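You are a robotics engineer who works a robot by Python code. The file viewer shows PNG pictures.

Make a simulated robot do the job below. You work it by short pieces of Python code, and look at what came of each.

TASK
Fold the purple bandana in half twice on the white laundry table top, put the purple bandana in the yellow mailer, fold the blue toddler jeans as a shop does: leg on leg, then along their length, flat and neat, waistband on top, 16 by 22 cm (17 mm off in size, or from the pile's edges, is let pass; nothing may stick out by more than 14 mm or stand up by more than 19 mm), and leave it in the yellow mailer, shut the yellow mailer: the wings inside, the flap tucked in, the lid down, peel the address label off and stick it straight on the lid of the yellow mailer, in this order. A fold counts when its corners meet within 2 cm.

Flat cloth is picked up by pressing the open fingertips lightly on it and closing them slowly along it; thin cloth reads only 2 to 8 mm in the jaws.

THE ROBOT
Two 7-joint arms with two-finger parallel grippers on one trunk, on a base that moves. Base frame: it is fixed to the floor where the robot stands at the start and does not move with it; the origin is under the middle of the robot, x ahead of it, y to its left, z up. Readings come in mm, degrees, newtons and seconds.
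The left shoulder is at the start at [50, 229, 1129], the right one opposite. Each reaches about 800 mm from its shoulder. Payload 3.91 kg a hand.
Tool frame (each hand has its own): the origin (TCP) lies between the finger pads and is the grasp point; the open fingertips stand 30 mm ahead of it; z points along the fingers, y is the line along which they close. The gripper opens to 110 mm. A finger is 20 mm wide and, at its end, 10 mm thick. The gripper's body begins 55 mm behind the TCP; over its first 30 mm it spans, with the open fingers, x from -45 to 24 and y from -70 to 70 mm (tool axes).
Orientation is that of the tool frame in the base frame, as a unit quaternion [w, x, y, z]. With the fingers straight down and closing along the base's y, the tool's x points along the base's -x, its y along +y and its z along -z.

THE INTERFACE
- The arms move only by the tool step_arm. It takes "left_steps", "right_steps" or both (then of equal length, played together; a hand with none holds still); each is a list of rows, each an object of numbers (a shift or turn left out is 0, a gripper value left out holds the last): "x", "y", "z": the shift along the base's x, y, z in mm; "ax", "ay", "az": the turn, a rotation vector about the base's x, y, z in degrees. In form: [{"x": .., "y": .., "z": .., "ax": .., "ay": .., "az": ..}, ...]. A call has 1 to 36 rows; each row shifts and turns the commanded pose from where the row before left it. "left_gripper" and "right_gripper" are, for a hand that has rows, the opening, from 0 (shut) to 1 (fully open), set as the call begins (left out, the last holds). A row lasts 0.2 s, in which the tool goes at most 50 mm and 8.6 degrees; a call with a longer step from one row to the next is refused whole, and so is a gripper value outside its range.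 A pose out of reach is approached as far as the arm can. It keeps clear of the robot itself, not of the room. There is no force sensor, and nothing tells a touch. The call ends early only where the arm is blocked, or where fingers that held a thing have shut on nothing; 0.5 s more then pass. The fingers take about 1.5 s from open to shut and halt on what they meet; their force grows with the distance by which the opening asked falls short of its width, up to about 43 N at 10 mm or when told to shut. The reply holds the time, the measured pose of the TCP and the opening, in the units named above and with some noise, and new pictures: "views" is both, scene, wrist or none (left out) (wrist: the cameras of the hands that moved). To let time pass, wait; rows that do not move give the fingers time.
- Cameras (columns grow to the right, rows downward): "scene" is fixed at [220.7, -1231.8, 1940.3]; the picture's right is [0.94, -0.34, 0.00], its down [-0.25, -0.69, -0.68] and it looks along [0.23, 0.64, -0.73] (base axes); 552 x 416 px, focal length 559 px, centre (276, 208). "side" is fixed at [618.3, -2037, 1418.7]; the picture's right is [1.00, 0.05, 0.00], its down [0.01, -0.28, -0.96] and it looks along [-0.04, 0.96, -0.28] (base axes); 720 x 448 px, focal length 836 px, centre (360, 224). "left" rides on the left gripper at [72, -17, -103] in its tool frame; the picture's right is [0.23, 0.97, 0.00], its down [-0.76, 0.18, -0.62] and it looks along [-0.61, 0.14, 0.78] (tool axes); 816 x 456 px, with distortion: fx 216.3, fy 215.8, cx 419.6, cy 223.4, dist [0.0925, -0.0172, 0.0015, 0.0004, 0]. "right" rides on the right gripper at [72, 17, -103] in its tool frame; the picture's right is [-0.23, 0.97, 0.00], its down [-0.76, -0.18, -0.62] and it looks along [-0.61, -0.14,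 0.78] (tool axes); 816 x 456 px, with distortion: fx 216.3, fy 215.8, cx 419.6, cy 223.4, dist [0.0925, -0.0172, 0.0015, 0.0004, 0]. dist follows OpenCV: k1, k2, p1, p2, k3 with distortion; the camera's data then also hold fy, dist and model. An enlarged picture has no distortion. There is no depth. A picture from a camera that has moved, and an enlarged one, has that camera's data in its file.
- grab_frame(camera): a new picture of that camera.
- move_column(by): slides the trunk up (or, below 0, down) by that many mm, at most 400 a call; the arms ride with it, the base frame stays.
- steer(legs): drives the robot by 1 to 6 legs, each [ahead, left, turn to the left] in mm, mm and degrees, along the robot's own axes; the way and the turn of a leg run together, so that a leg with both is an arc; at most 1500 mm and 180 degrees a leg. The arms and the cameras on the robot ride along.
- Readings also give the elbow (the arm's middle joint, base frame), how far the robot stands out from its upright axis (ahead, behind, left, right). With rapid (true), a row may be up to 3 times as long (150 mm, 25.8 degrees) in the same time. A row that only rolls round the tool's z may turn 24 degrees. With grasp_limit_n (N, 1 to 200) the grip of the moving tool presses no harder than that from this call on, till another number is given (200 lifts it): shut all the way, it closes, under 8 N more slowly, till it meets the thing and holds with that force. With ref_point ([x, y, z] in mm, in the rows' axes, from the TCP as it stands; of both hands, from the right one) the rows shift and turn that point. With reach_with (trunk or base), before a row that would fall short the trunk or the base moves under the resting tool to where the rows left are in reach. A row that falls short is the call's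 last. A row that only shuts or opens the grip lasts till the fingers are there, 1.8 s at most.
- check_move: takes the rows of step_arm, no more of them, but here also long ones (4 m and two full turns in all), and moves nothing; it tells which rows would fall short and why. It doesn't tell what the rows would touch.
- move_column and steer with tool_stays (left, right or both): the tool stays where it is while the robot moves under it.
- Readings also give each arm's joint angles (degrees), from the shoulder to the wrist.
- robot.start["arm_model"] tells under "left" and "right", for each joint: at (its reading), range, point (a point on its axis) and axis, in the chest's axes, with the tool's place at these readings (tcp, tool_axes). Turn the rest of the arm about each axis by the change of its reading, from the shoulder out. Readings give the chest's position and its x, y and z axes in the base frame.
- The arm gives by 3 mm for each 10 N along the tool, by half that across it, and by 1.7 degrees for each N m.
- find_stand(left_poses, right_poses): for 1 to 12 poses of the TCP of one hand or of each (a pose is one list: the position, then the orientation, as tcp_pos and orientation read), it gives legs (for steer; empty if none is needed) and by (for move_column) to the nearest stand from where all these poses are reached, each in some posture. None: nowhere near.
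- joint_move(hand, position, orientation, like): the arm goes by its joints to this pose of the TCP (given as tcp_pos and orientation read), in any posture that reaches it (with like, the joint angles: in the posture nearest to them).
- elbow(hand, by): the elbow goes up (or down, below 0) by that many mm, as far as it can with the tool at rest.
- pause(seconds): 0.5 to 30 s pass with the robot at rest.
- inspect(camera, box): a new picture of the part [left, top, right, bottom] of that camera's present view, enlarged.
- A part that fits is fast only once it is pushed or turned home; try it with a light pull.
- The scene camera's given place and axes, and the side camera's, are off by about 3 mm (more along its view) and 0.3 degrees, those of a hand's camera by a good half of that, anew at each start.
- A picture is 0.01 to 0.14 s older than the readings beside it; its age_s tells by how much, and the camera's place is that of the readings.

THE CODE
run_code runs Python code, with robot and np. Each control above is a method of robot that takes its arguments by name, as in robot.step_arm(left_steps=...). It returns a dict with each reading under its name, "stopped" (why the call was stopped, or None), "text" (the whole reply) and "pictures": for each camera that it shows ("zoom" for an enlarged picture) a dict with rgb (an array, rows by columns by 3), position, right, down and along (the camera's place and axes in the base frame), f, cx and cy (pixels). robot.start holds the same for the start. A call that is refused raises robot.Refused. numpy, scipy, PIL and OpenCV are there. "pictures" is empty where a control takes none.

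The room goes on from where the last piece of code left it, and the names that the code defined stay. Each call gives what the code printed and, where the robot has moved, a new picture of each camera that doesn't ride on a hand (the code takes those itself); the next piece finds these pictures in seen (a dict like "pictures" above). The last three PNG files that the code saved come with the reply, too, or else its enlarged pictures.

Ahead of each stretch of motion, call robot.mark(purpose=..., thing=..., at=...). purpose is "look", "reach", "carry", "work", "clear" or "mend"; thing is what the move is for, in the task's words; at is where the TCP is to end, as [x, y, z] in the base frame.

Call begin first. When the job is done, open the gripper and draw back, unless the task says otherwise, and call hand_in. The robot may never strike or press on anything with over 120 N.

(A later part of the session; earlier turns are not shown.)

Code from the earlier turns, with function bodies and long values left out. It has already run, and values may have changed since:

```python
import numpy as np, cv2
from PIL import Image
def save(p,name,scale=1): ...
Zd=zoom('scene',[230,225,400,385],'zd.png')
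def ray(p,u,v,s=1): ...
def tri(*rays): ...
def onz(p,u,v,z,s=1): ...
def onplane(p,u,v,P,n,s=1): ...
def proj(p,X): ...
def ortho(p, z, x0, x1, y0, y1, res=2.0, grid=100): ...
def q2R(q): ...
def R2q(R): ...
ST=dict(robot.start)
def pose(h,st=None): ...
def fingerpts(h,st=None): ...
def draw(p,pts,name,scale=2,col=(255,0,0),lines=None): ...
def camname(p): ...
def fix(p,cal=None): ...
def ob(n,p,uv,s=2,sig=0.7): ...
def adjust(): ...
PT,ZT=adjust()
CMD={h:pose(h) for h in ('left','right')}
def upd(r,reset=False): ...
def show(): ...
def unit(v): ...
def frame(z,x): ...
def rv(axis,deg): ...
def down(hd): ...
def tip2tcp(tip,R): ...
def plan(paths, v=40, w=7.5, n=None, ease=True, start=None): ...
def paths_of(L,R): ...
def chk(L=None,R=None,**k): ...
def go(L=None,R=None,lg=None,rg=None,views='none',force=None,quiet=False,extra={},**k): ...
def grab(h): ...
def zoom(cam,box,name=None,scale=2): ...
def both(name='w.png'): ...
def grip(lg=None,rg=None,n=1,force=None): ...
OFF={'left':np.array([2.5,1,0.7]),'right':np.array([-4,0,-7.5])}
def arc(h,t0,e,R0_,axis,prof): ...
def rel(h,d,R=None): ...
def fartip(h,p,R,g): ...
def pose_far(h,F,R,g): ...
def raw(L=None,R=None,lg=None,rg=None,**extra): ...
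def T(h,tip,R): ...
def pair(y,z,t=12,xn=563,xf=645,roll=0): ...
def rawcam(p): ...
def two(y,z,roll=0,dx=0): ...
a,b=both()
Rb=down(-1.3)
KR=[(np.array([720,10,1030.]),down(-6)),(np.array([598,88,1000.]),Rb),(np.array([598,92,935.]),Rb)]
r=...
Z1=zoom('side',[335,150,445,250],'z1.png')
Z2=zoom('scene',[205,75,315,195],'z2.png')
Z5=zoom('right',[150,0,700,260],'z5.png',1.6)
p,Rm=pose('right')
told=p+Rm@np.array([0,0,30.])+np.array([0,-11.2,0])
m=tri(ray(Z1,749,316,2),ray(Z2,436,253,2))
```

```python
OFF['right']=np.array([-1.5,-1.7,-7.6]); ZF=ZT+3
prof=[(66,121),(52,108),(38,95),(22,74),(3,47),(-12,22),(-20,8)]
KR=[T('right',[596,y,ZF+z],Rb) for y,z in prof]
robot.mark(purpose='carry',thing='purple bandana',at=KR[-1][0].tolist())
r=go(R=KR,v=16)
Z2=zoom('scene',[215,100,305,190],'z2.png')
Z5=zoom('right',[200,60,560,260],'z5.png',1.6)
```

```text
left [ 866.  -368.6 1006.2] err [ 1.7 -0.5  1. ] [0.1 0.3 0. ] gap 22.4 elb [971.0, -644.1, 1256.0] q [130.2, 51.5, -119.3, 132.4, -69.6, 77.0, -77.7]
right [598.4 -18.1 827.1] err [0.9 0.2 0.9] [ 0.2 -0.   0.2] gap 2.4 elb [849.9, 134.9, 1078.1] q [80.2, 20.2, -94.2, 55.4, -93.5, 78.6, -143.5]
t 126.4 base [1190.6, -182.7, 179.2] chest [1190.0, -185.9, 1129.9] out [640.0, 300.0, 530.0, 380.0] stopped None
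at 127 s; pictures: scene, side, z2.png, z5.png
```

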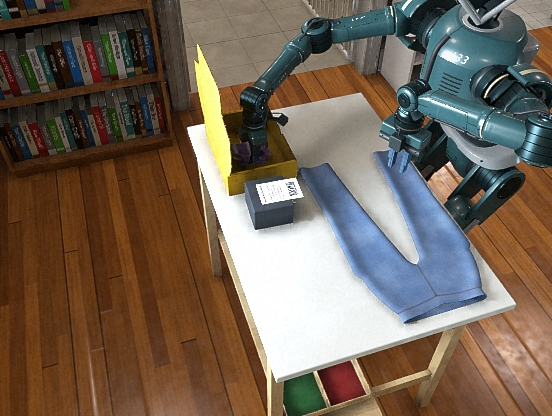

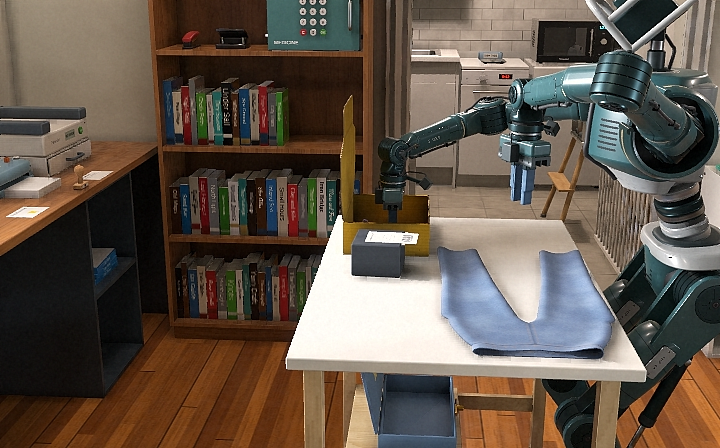

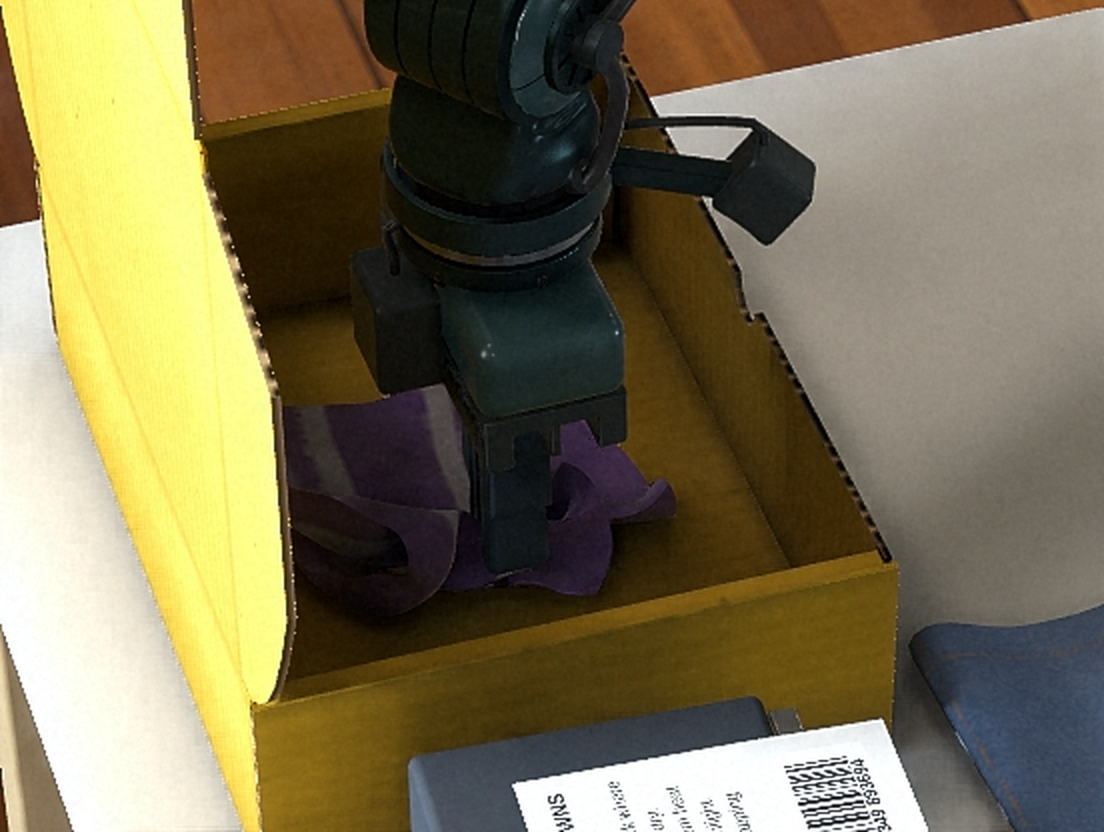

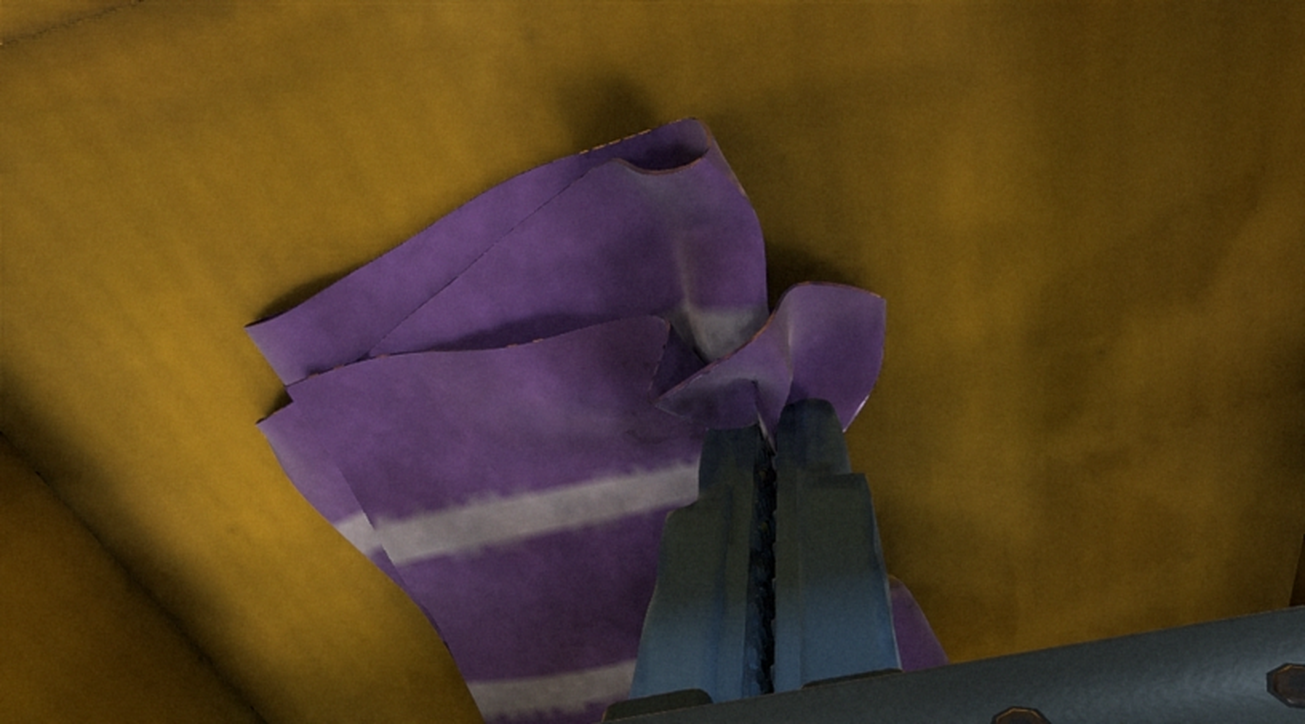

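```python
def wc(Z,h):  # hand picture moved to the hand's true place
    q=dict(Z); q['position']=np.array(Z['position'])+OFF[h]; return q
W=wc(Z5,'right')
print([onz(W,u,v,ZF+3,1.6) for u,v in [(245,326),(286,387),(256,424)]])
robot.mark(purpose='clear',thing='purple bandana',at=rel('right',[0,0,70])[0].tolist())
r=go(R=[rel('right',[0,-2,5]),rel('right',[0,-6,25]),rel('right',[0,10,70])],rg=26,v=16)
Z2=zoom('scene',[215,110,300,180],'z2.png')
Z5=zoom('right',[230,40,560,250],'z5.png',1.6)
W=wc(Z5,'right')
Image.fromarray(ortho(W,ZF+3,500,690,-90,110,0.25,20)).save('o1.png')
```

```text
[array([642.7,  64.7, 783.6]), array([630.9,  64.8, 783.6]), array([625.8,  75. , 783.6])]
left [ 866.  -368.5 1006.2] err [ 1.7 -0.4  1. ] [0.1 0.3 0. ] gap 22.4 elb [971.0, -644.1, 1256.0] q [130.2, 51.5, -119.3, 132.4, -69.6, 77.0, -77.7]
right [599.2  -7.8 896.7] err [1.7 0.5 0.5] [ 0.1 -0.   0.2] gap 26.2 elb [852.0, 153.3, 1110.9] q [86.5, 23.7, -92.1, 60.5, -91.2, 85.4, -142.6]
t 128.3 base [1190.6, -182.7, 179.2] chest [1190.0, -185.8, 1129.9] out [640.0, 300.0, 530.0, 400.0] stopped None
at 128 s; pictures: scene, side, z2.png, z5.png, o1.png
```

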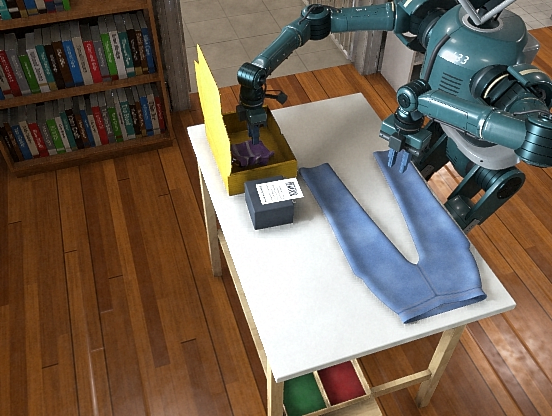

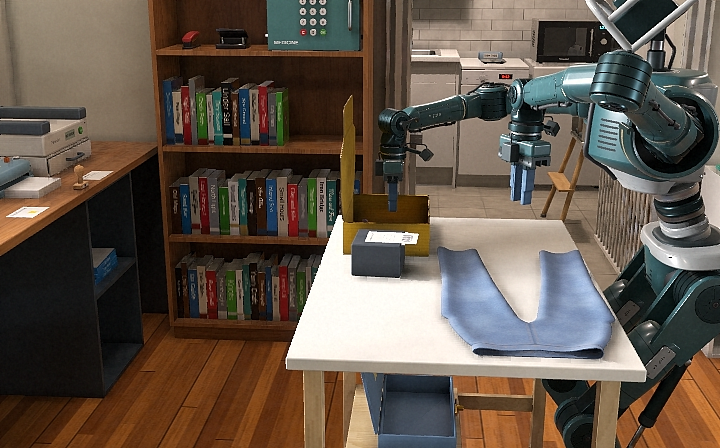

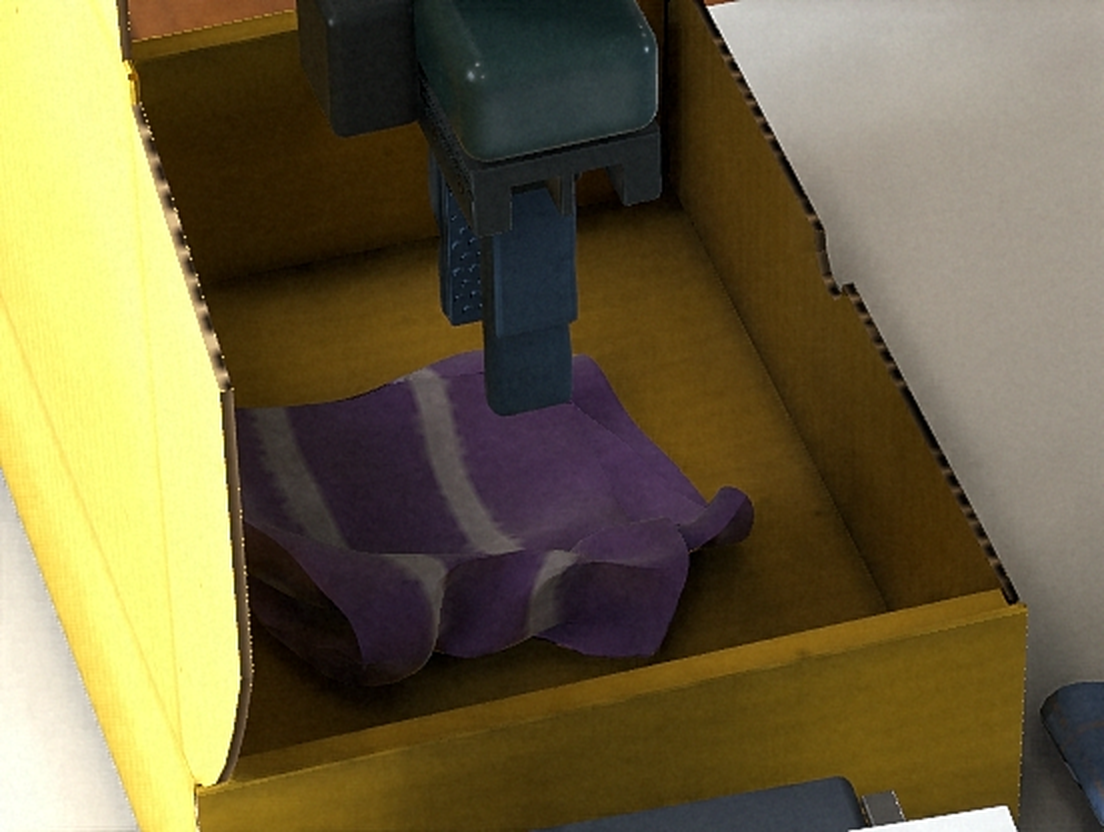

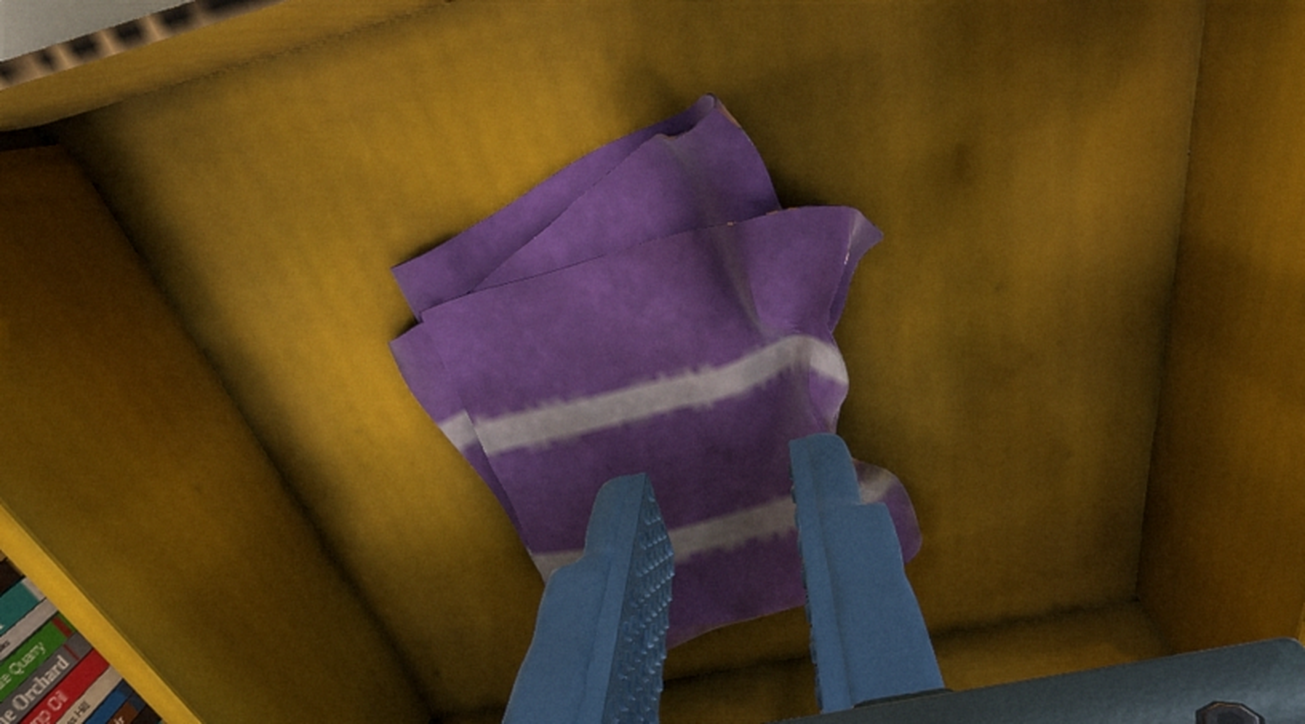

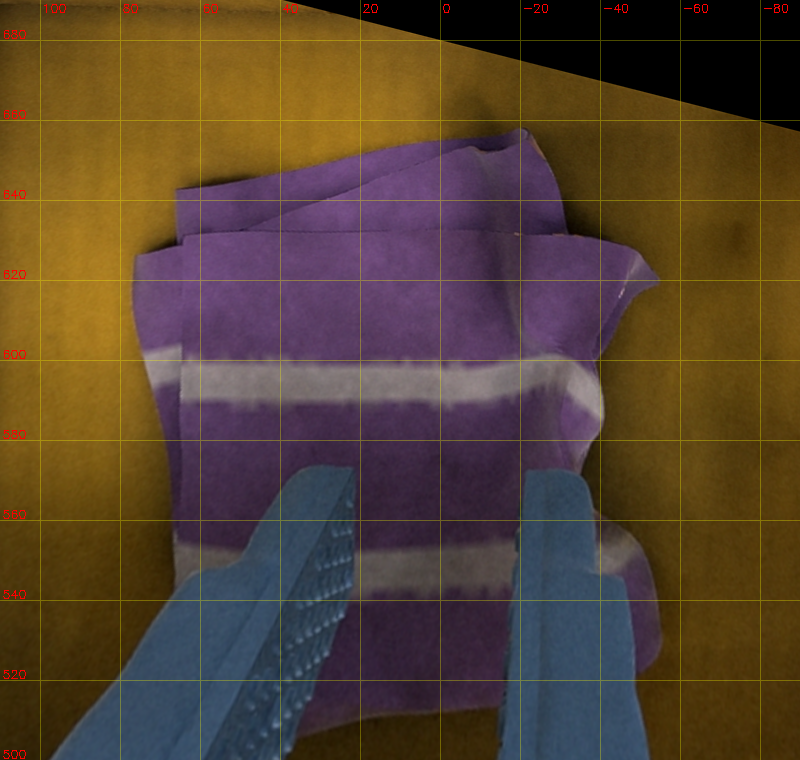

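```python
Z6=zoom('right',[290,90,400,170],'z6.png',1.6); W6=wc(Z6,'right')
Z7=zoom('scene',[243,130,278,156],'z7.png')
im=np.array(Image.open('z7.png')).astype(float); Image.fromarray(np.clip(im*2.2,0,255).astype(np.uint8)).save('z7.png')
for z in (ZF+1,ZF+4,ZF+8):
    P=[onz(W,u,v,z,1.6) for u,v in [(391,268),(422,312),(389,343)]]; print(P, proj(Z7,P)*2)
```

```text
[array([642.6,  66.9, 781.6]), array([630.9,  64.5, 781.6]), array([625.8,  77. , 781.6])] [[524.47429452 325.34568441]
 [421.7865137  365.41519485]
 [334.50988856 300.12888429]]
[array([643.1,  65.5, 784.6]), array([631.5,  63.2, 784.6]), array([626.5,  75.5, 784.6])] [[533.14397576 309.90217925]
 [430.93380098 349.1707621 ]
 [345.04781068 284.84177224]]
[array([643.6,  63.7, 788.6]), array([632.3,  61.4, 788.6]), array([627.3,  73.5, 788.6])] [[542.96146403 289.18393372]
 [443.38846186 327.83810908]
 [357.89317701 264.66688709]]
at 128 s; pictures: z6.png, z7.png
```

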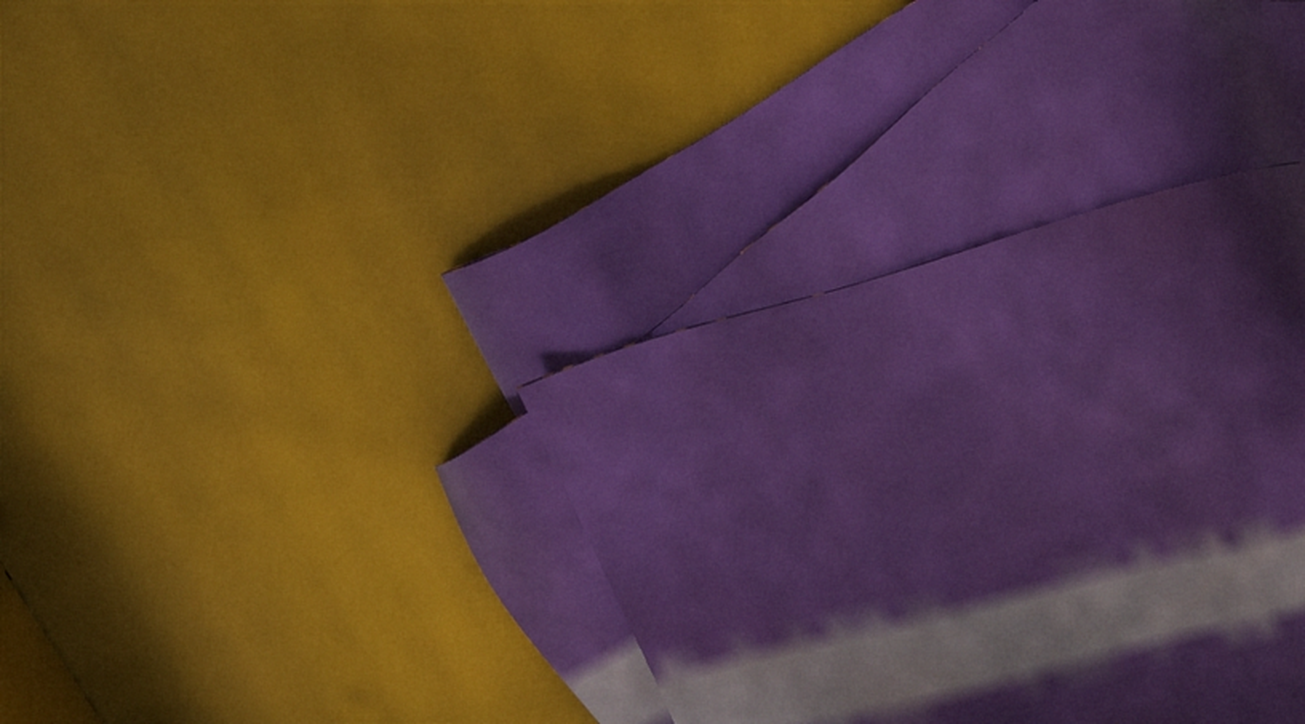

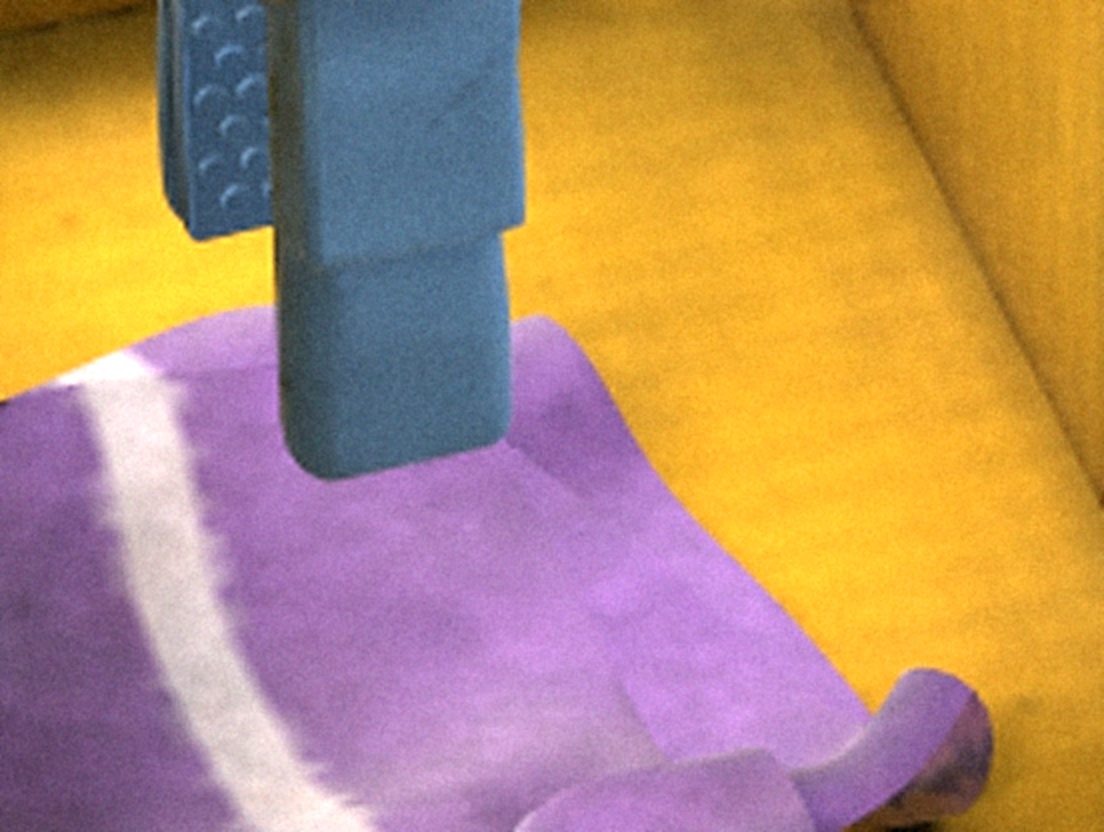

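```python
q=T('right',[647,57,ZF],Rb)[0]; q[2]=818.3
robot.mark(purpose='mend',thing='purple bandana',at=q.tolist())
r=go(R=[(q+[-6,-8,35],Rb),(q+[0,0,10],Rb),(q,Rb)],rg=0,v=22)
Z5=zoom('right',[300,110,540,250],'z5.png',1.6)
Z7=zoom('scene',[243,125,283,160],'z7.png')
im=np.array(Image.open('z7.png')).astype(float); Image.fromarray(np.clip(im*2.2,0,255).astype(np.uint8)).save('z7.png')
```

```text
left [ 866.1 -368.6 1006.3] err [ 1.8 -0.5  1.1] [0.1 0.3 0. ] gap 22.4 elb [971.0, -644.1, 1256.0] q [130.2, 51.5, -119.3, 132.4, -69.6, 77.0, -77.7]
right [649.7  58.9 819.4] err [1.2 0.2 1.1] [ 0.1 -0.   0.2] gap 0.0 elb [890.9, 221.1, 1083.9] q [80.2, 37.9, -96.6, 75.4, -94.6, 75.9, -141.0]
t 130.3 base [1190.6, -182.7, 179.2] chest [1190.1, -185.9, 1130.0] out [590.0, 300.0, 530.0, 470.0] stopped None
at 130 s; pictures: scene, side, z5.png, z7.png
```

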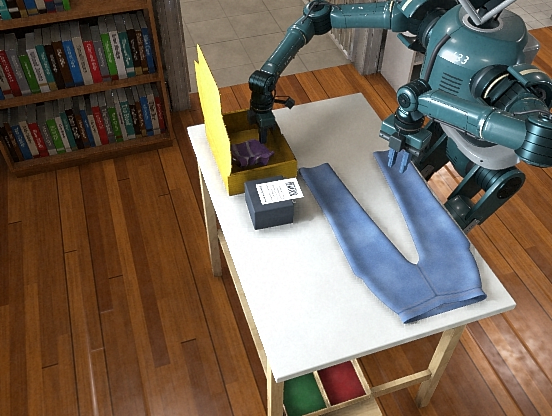

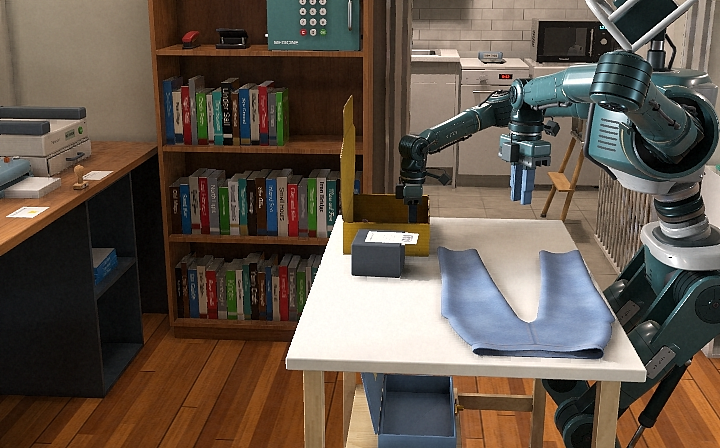

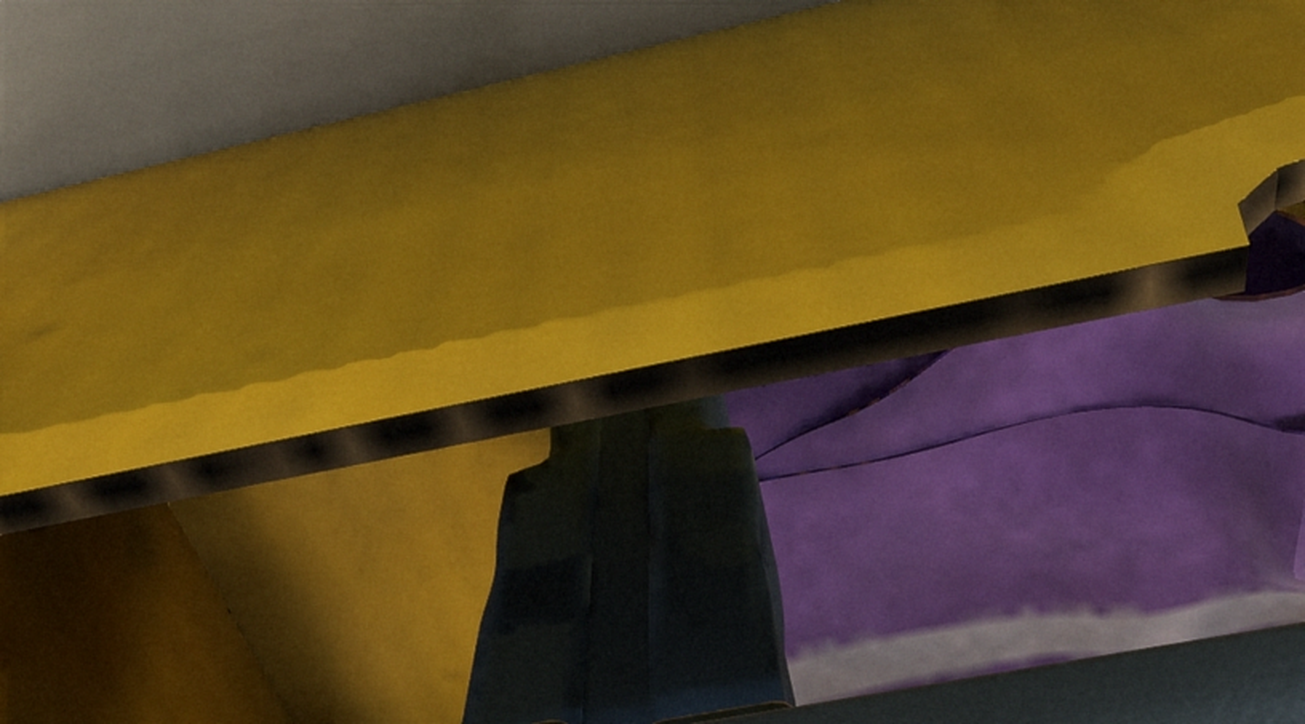

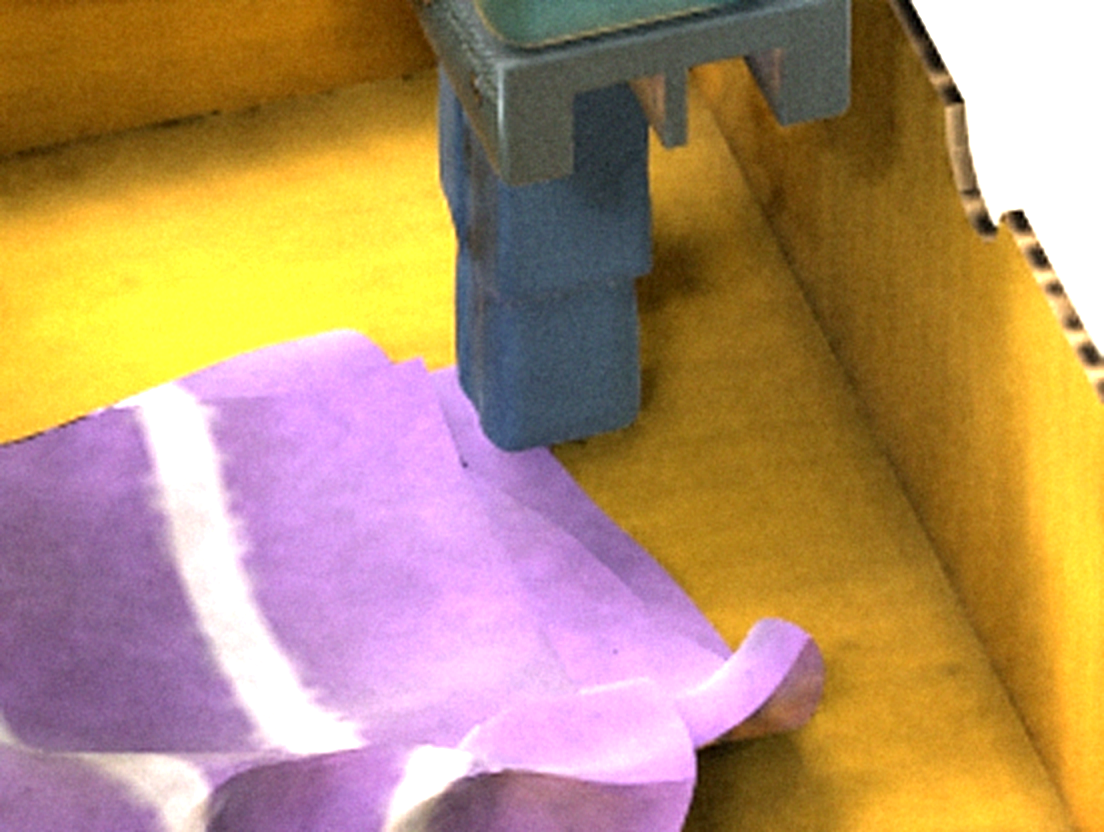

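```python
print(CMD)
print(ST.keys())
a,b=both()
```

```text
{'left': (array([ 864.3, -368.1, 1005.2]), array([[ 0.86996308,  0.4931148 ,  0.00142383],
       [ 0.4931108 , -0.86996308,  0.00244372],
       [ 0.00244372, -0.00142383, -0.999996  ]])), 'right': (array([648.5,  58.7, 818.3]), array([[ 0.99974261, -0.02268733,  0.        ],
       [-0.02268733, -0.99974261, -0.        ],
       [ 0.        ,  0.        , -1.        ]]))}
dict_keys(['stopped', 'text', 'time', 'left_tcp_pos', 'left_orientation', 'left_finger_gap', 'left_joint angles', 'left_elbow', 'right_tcp_pos', 'right_orientation', 'right_finger_gap', 'right_joint angles', 'right_elbow', 'trunk travel left (down, up)', 'robot x, y, heading', 'stands out', 'chest position', 'chest axes', 'pictures', 'arm_model', "left joints allow a turn about the tool's z of", "right joints allow a turn about the tool's z of", 'stopped in leg 1', 'cut short'])
at 130 s; pictures: w.png
```

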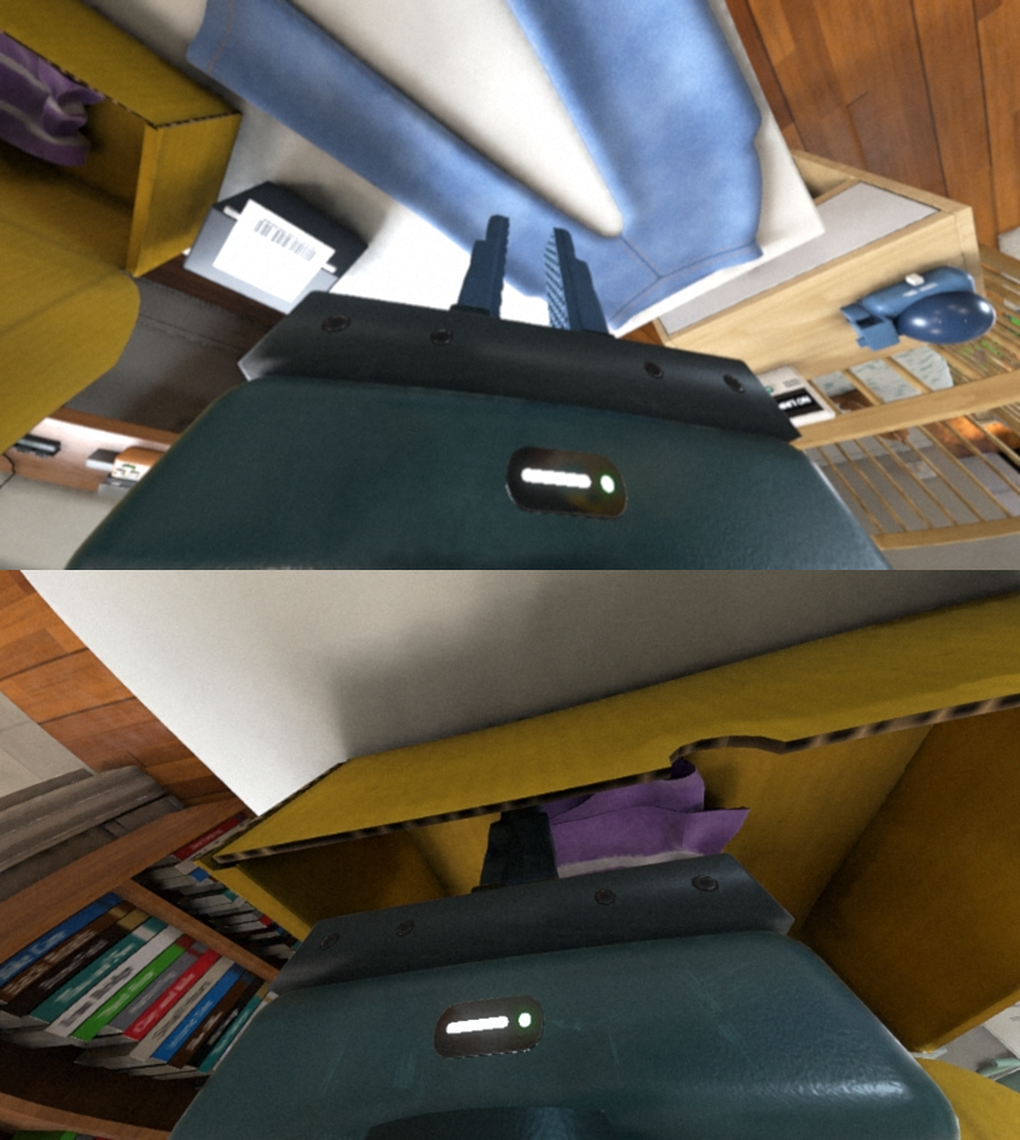

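```python
s=grab('scene'); 
uv=proj(s,[[640,60,785]]); print(uv)
u,v=uv[0]
Z=zoom('scene',[int(u-50),int(v-45),int(u+50),int(v+35)],'z1.png',2)
Z2=zoom('right',[360,110,660,280],'z2.png',2)
```

```text
[[263.86224649 141.81016674]]
at 130 s; pictures: z1.png, z2.png
```

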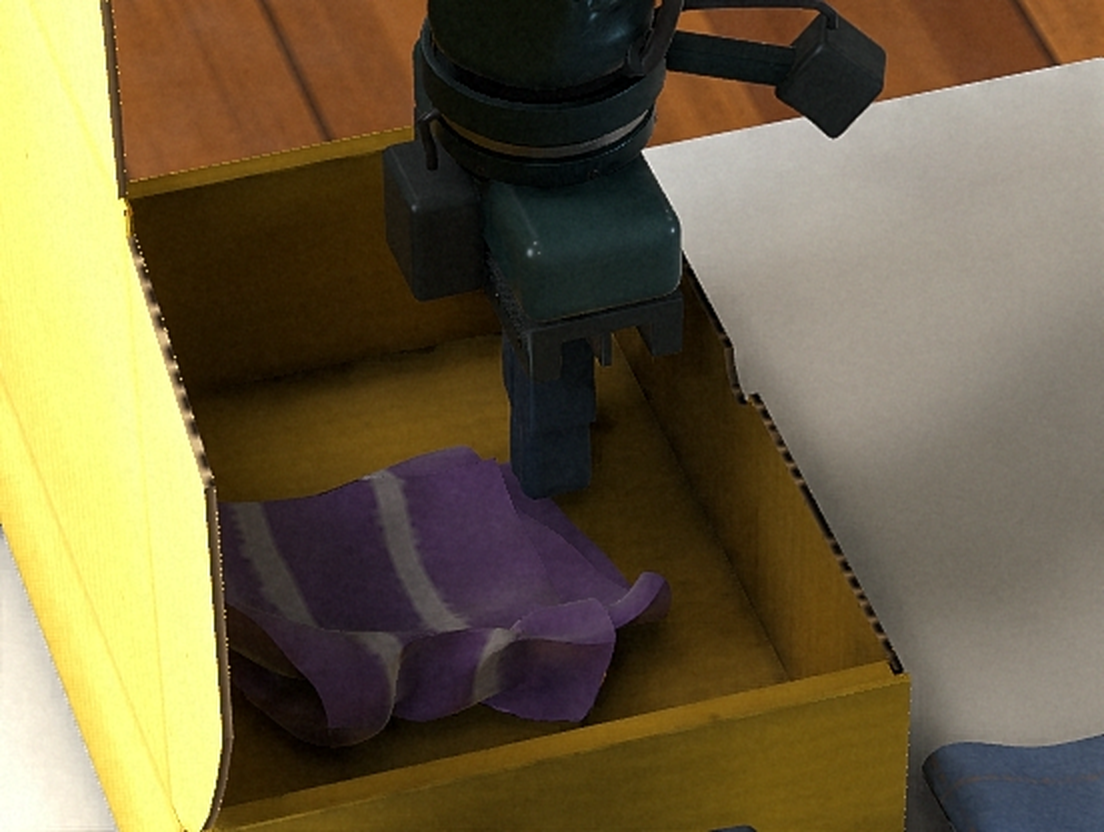

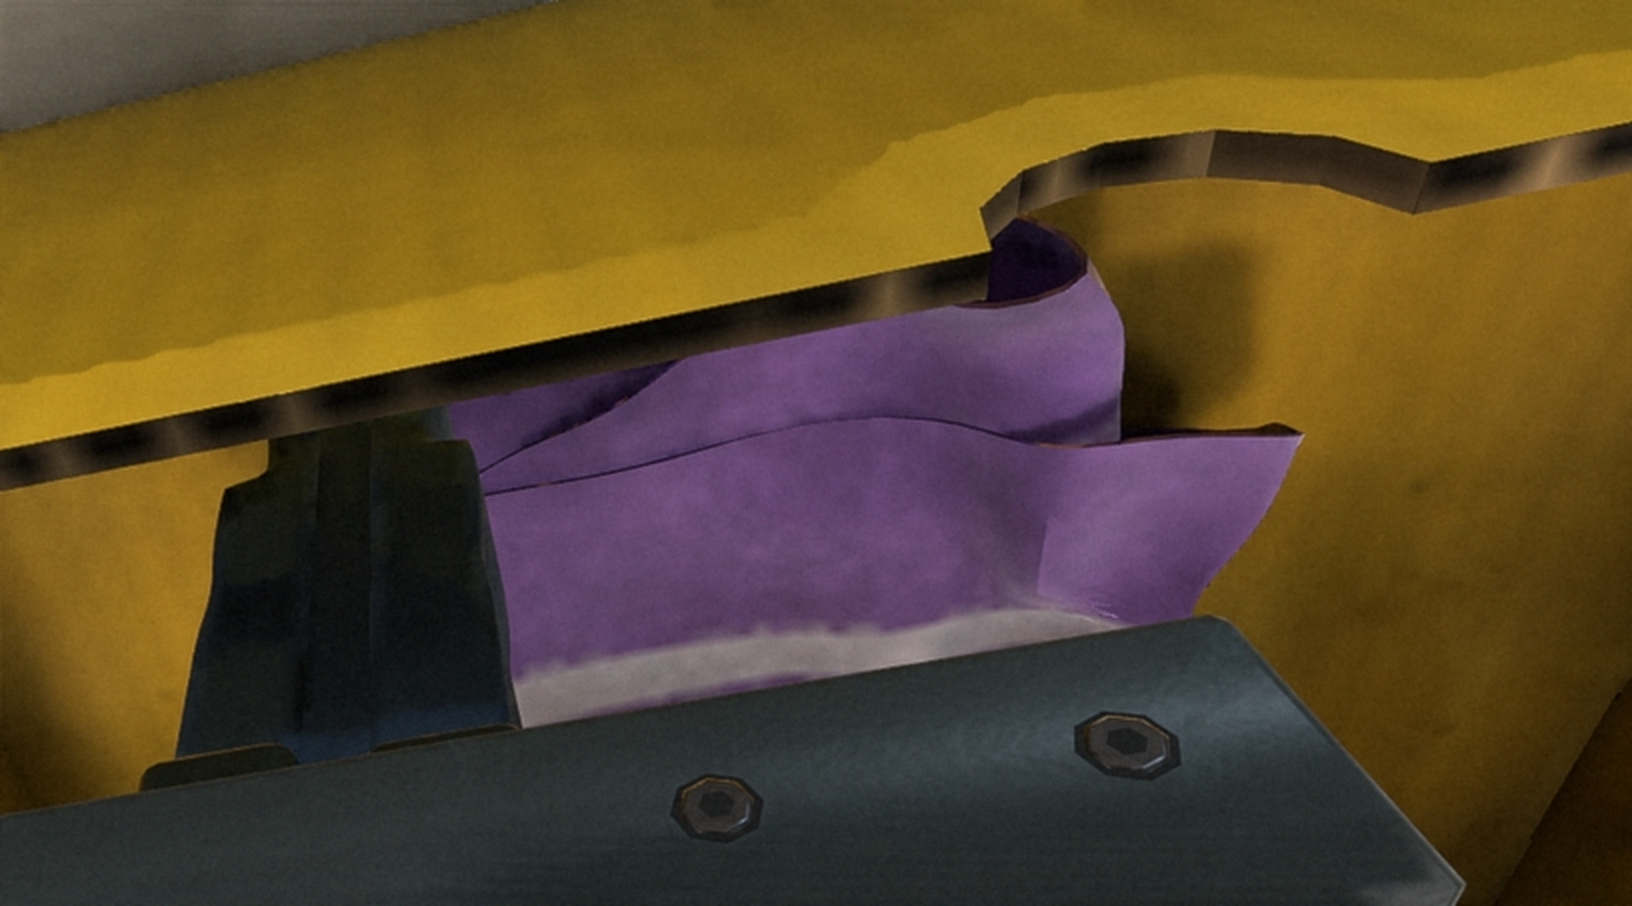

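```python
robot.mark(purpose='work',thing='purple bandana',at=[642.5,60.7,817.8])
p0,Rr=CMD['right']
r=raw(R=[(p0+[-1,0.3,-0.6],Rr),(p0+[-3.5,1.2,-0.6],Rr),(p0+[-6.5,2.2,-0.6],Rr)])
Z=zoom('scene',[int(u-50),int(v-45),int(u+50),int(v+35)],'z1.png',2)
Z2=zoom('right',[360,110,660,280],'z2.png',2)
```

```text
left [ 866.1 -368.6 1006.2] err [ 1.8 -0.5  1. ] [0.1 0.3 0. ] gap 22.4 elb [971.0, -644.1, 1256.0] q [130.2, 51.5, -119.3, 132.4, -69.6, 76.9, -77.7]
right [643.4  60.5 819.3] err [ 1.4 -0.4  1.6] [ 0.1 -0.   0.2] gap 0.0 elb [889.0, 217.0, 1083.1] q [80.1, 37.1, -96.3, 73.2, -94.1, 76.1, -142.5]
t 131.3 base [1190.6, -182.7, 179.2] chest [1190.2, -186.0, 1130.0] out [600.0, 300.0, 530.0, 460.0] stopped None
at 131 s; pictures: scene, side, z1.png, z2.png
```

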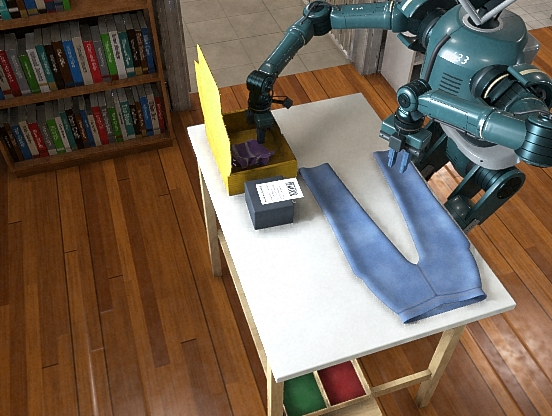

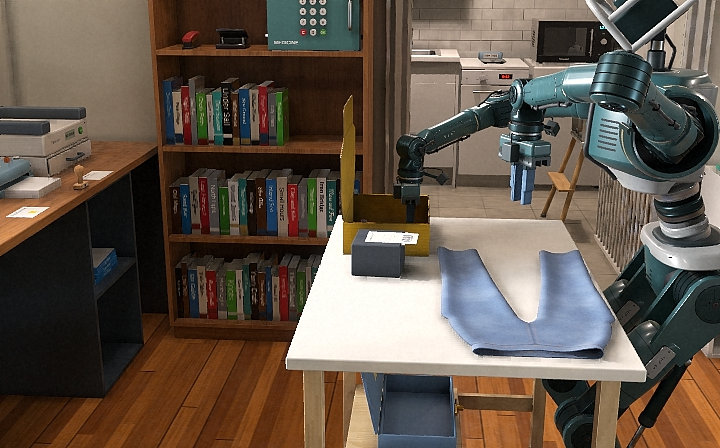

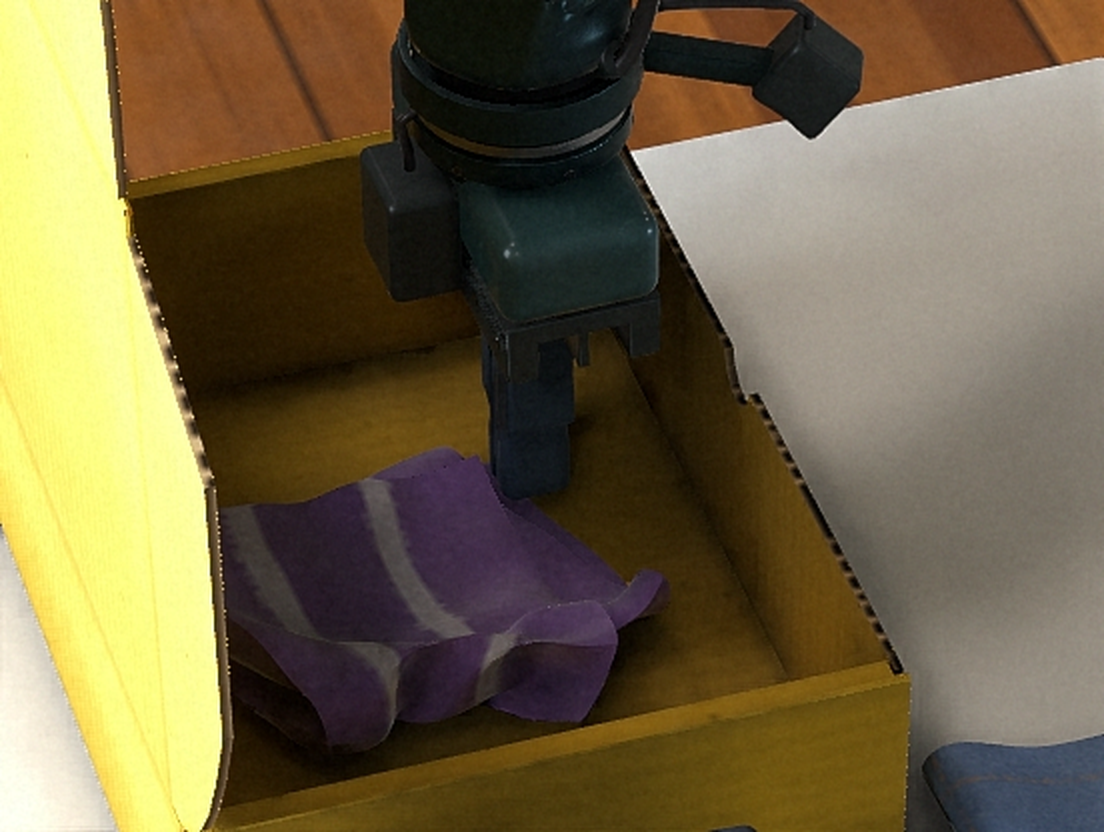

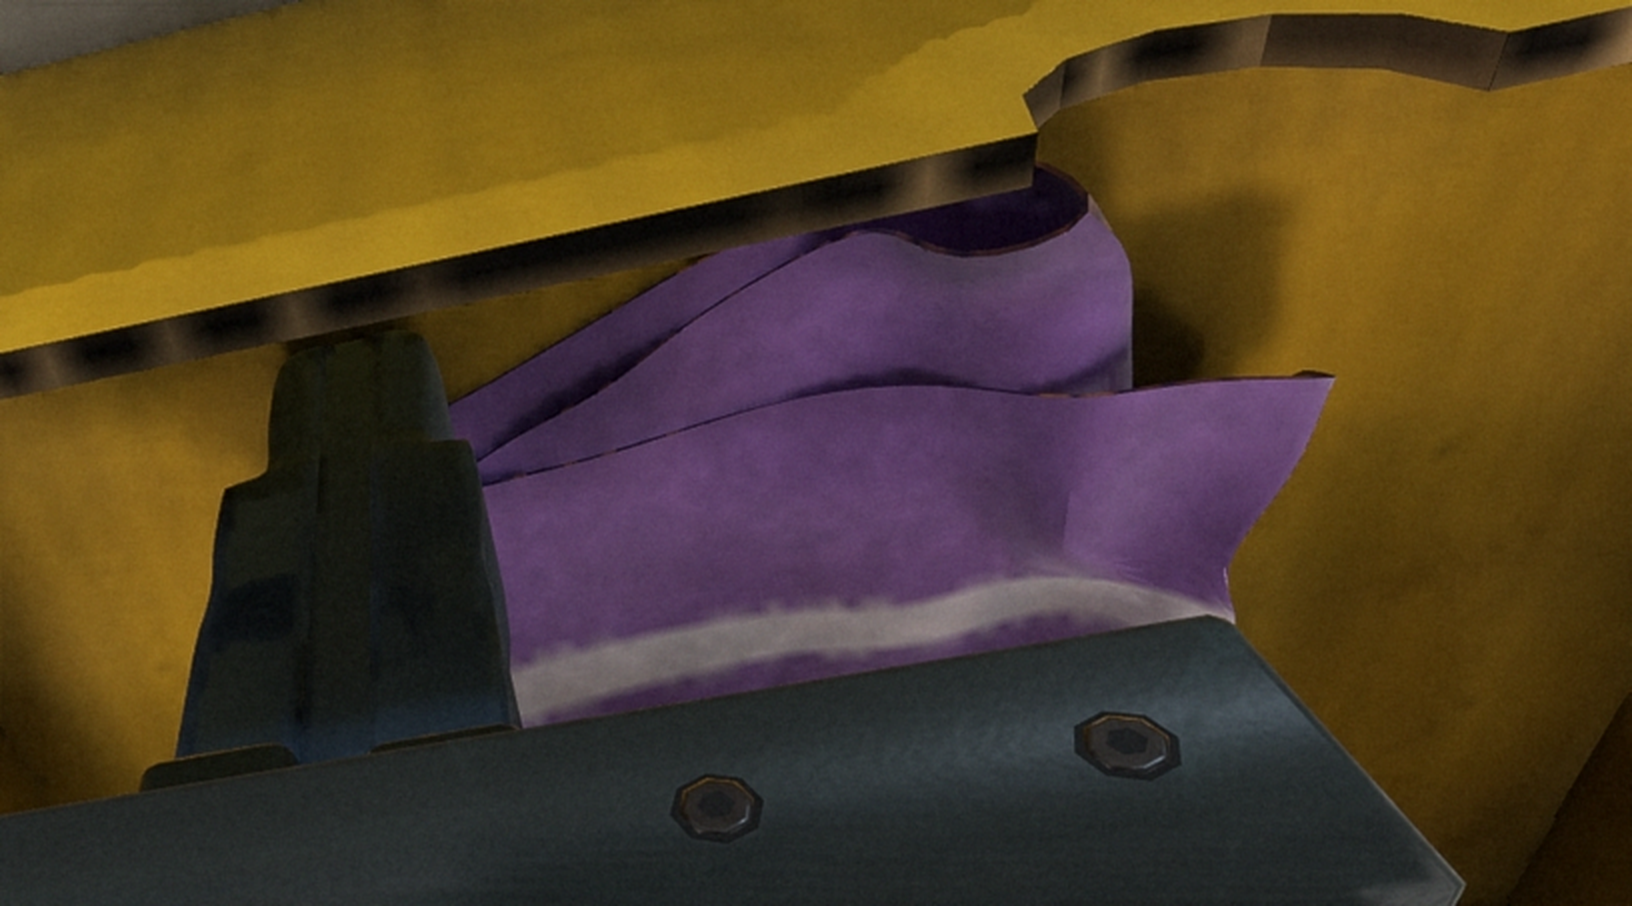

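```python
robot.mark(purpose='clear',thing='purple bandana',at=[660,60,945])
r=go(R=[rel('right',[1,0,30]),rel('right',[8,0,90]),rel('right',[25,0,135])],v=35)
Z=zoom('scene',[int(u-50),int(v-45),int(u+50),int(v+35)],'z1.png',2)
Z2=zoom('right',[330,110,600,280],'z2.png',2)
```

```text
left [ 865.9 -368.5 1006.2] err [ 1.6 -0.4  1. ] [0.1 0.3 0. ] gap 22.4 elb [971.0, -644.1, 1256.0] q [130.2, 51.5, -119.3, 132.4, -69.6, 77.0, -77.7]
right [668.2  61.1 953.7] err [1.2 0.2 1. ] [ 0.1 -0.   0.2] gap 0.0 elb [906.0, 244.9, 1139.9] q [92.4, 43.6, -91.1, 85.7, -88.3, 90.8, -137.4]
t 133.0 base [1190.6, -182.7, 179.2] chest [1190.0, -185.8, 1130.0] out [570.0, 300.0, 530.0, 490.0] stopped None
at 133 s; pictures: scene, side, z1.png, z2.png
```

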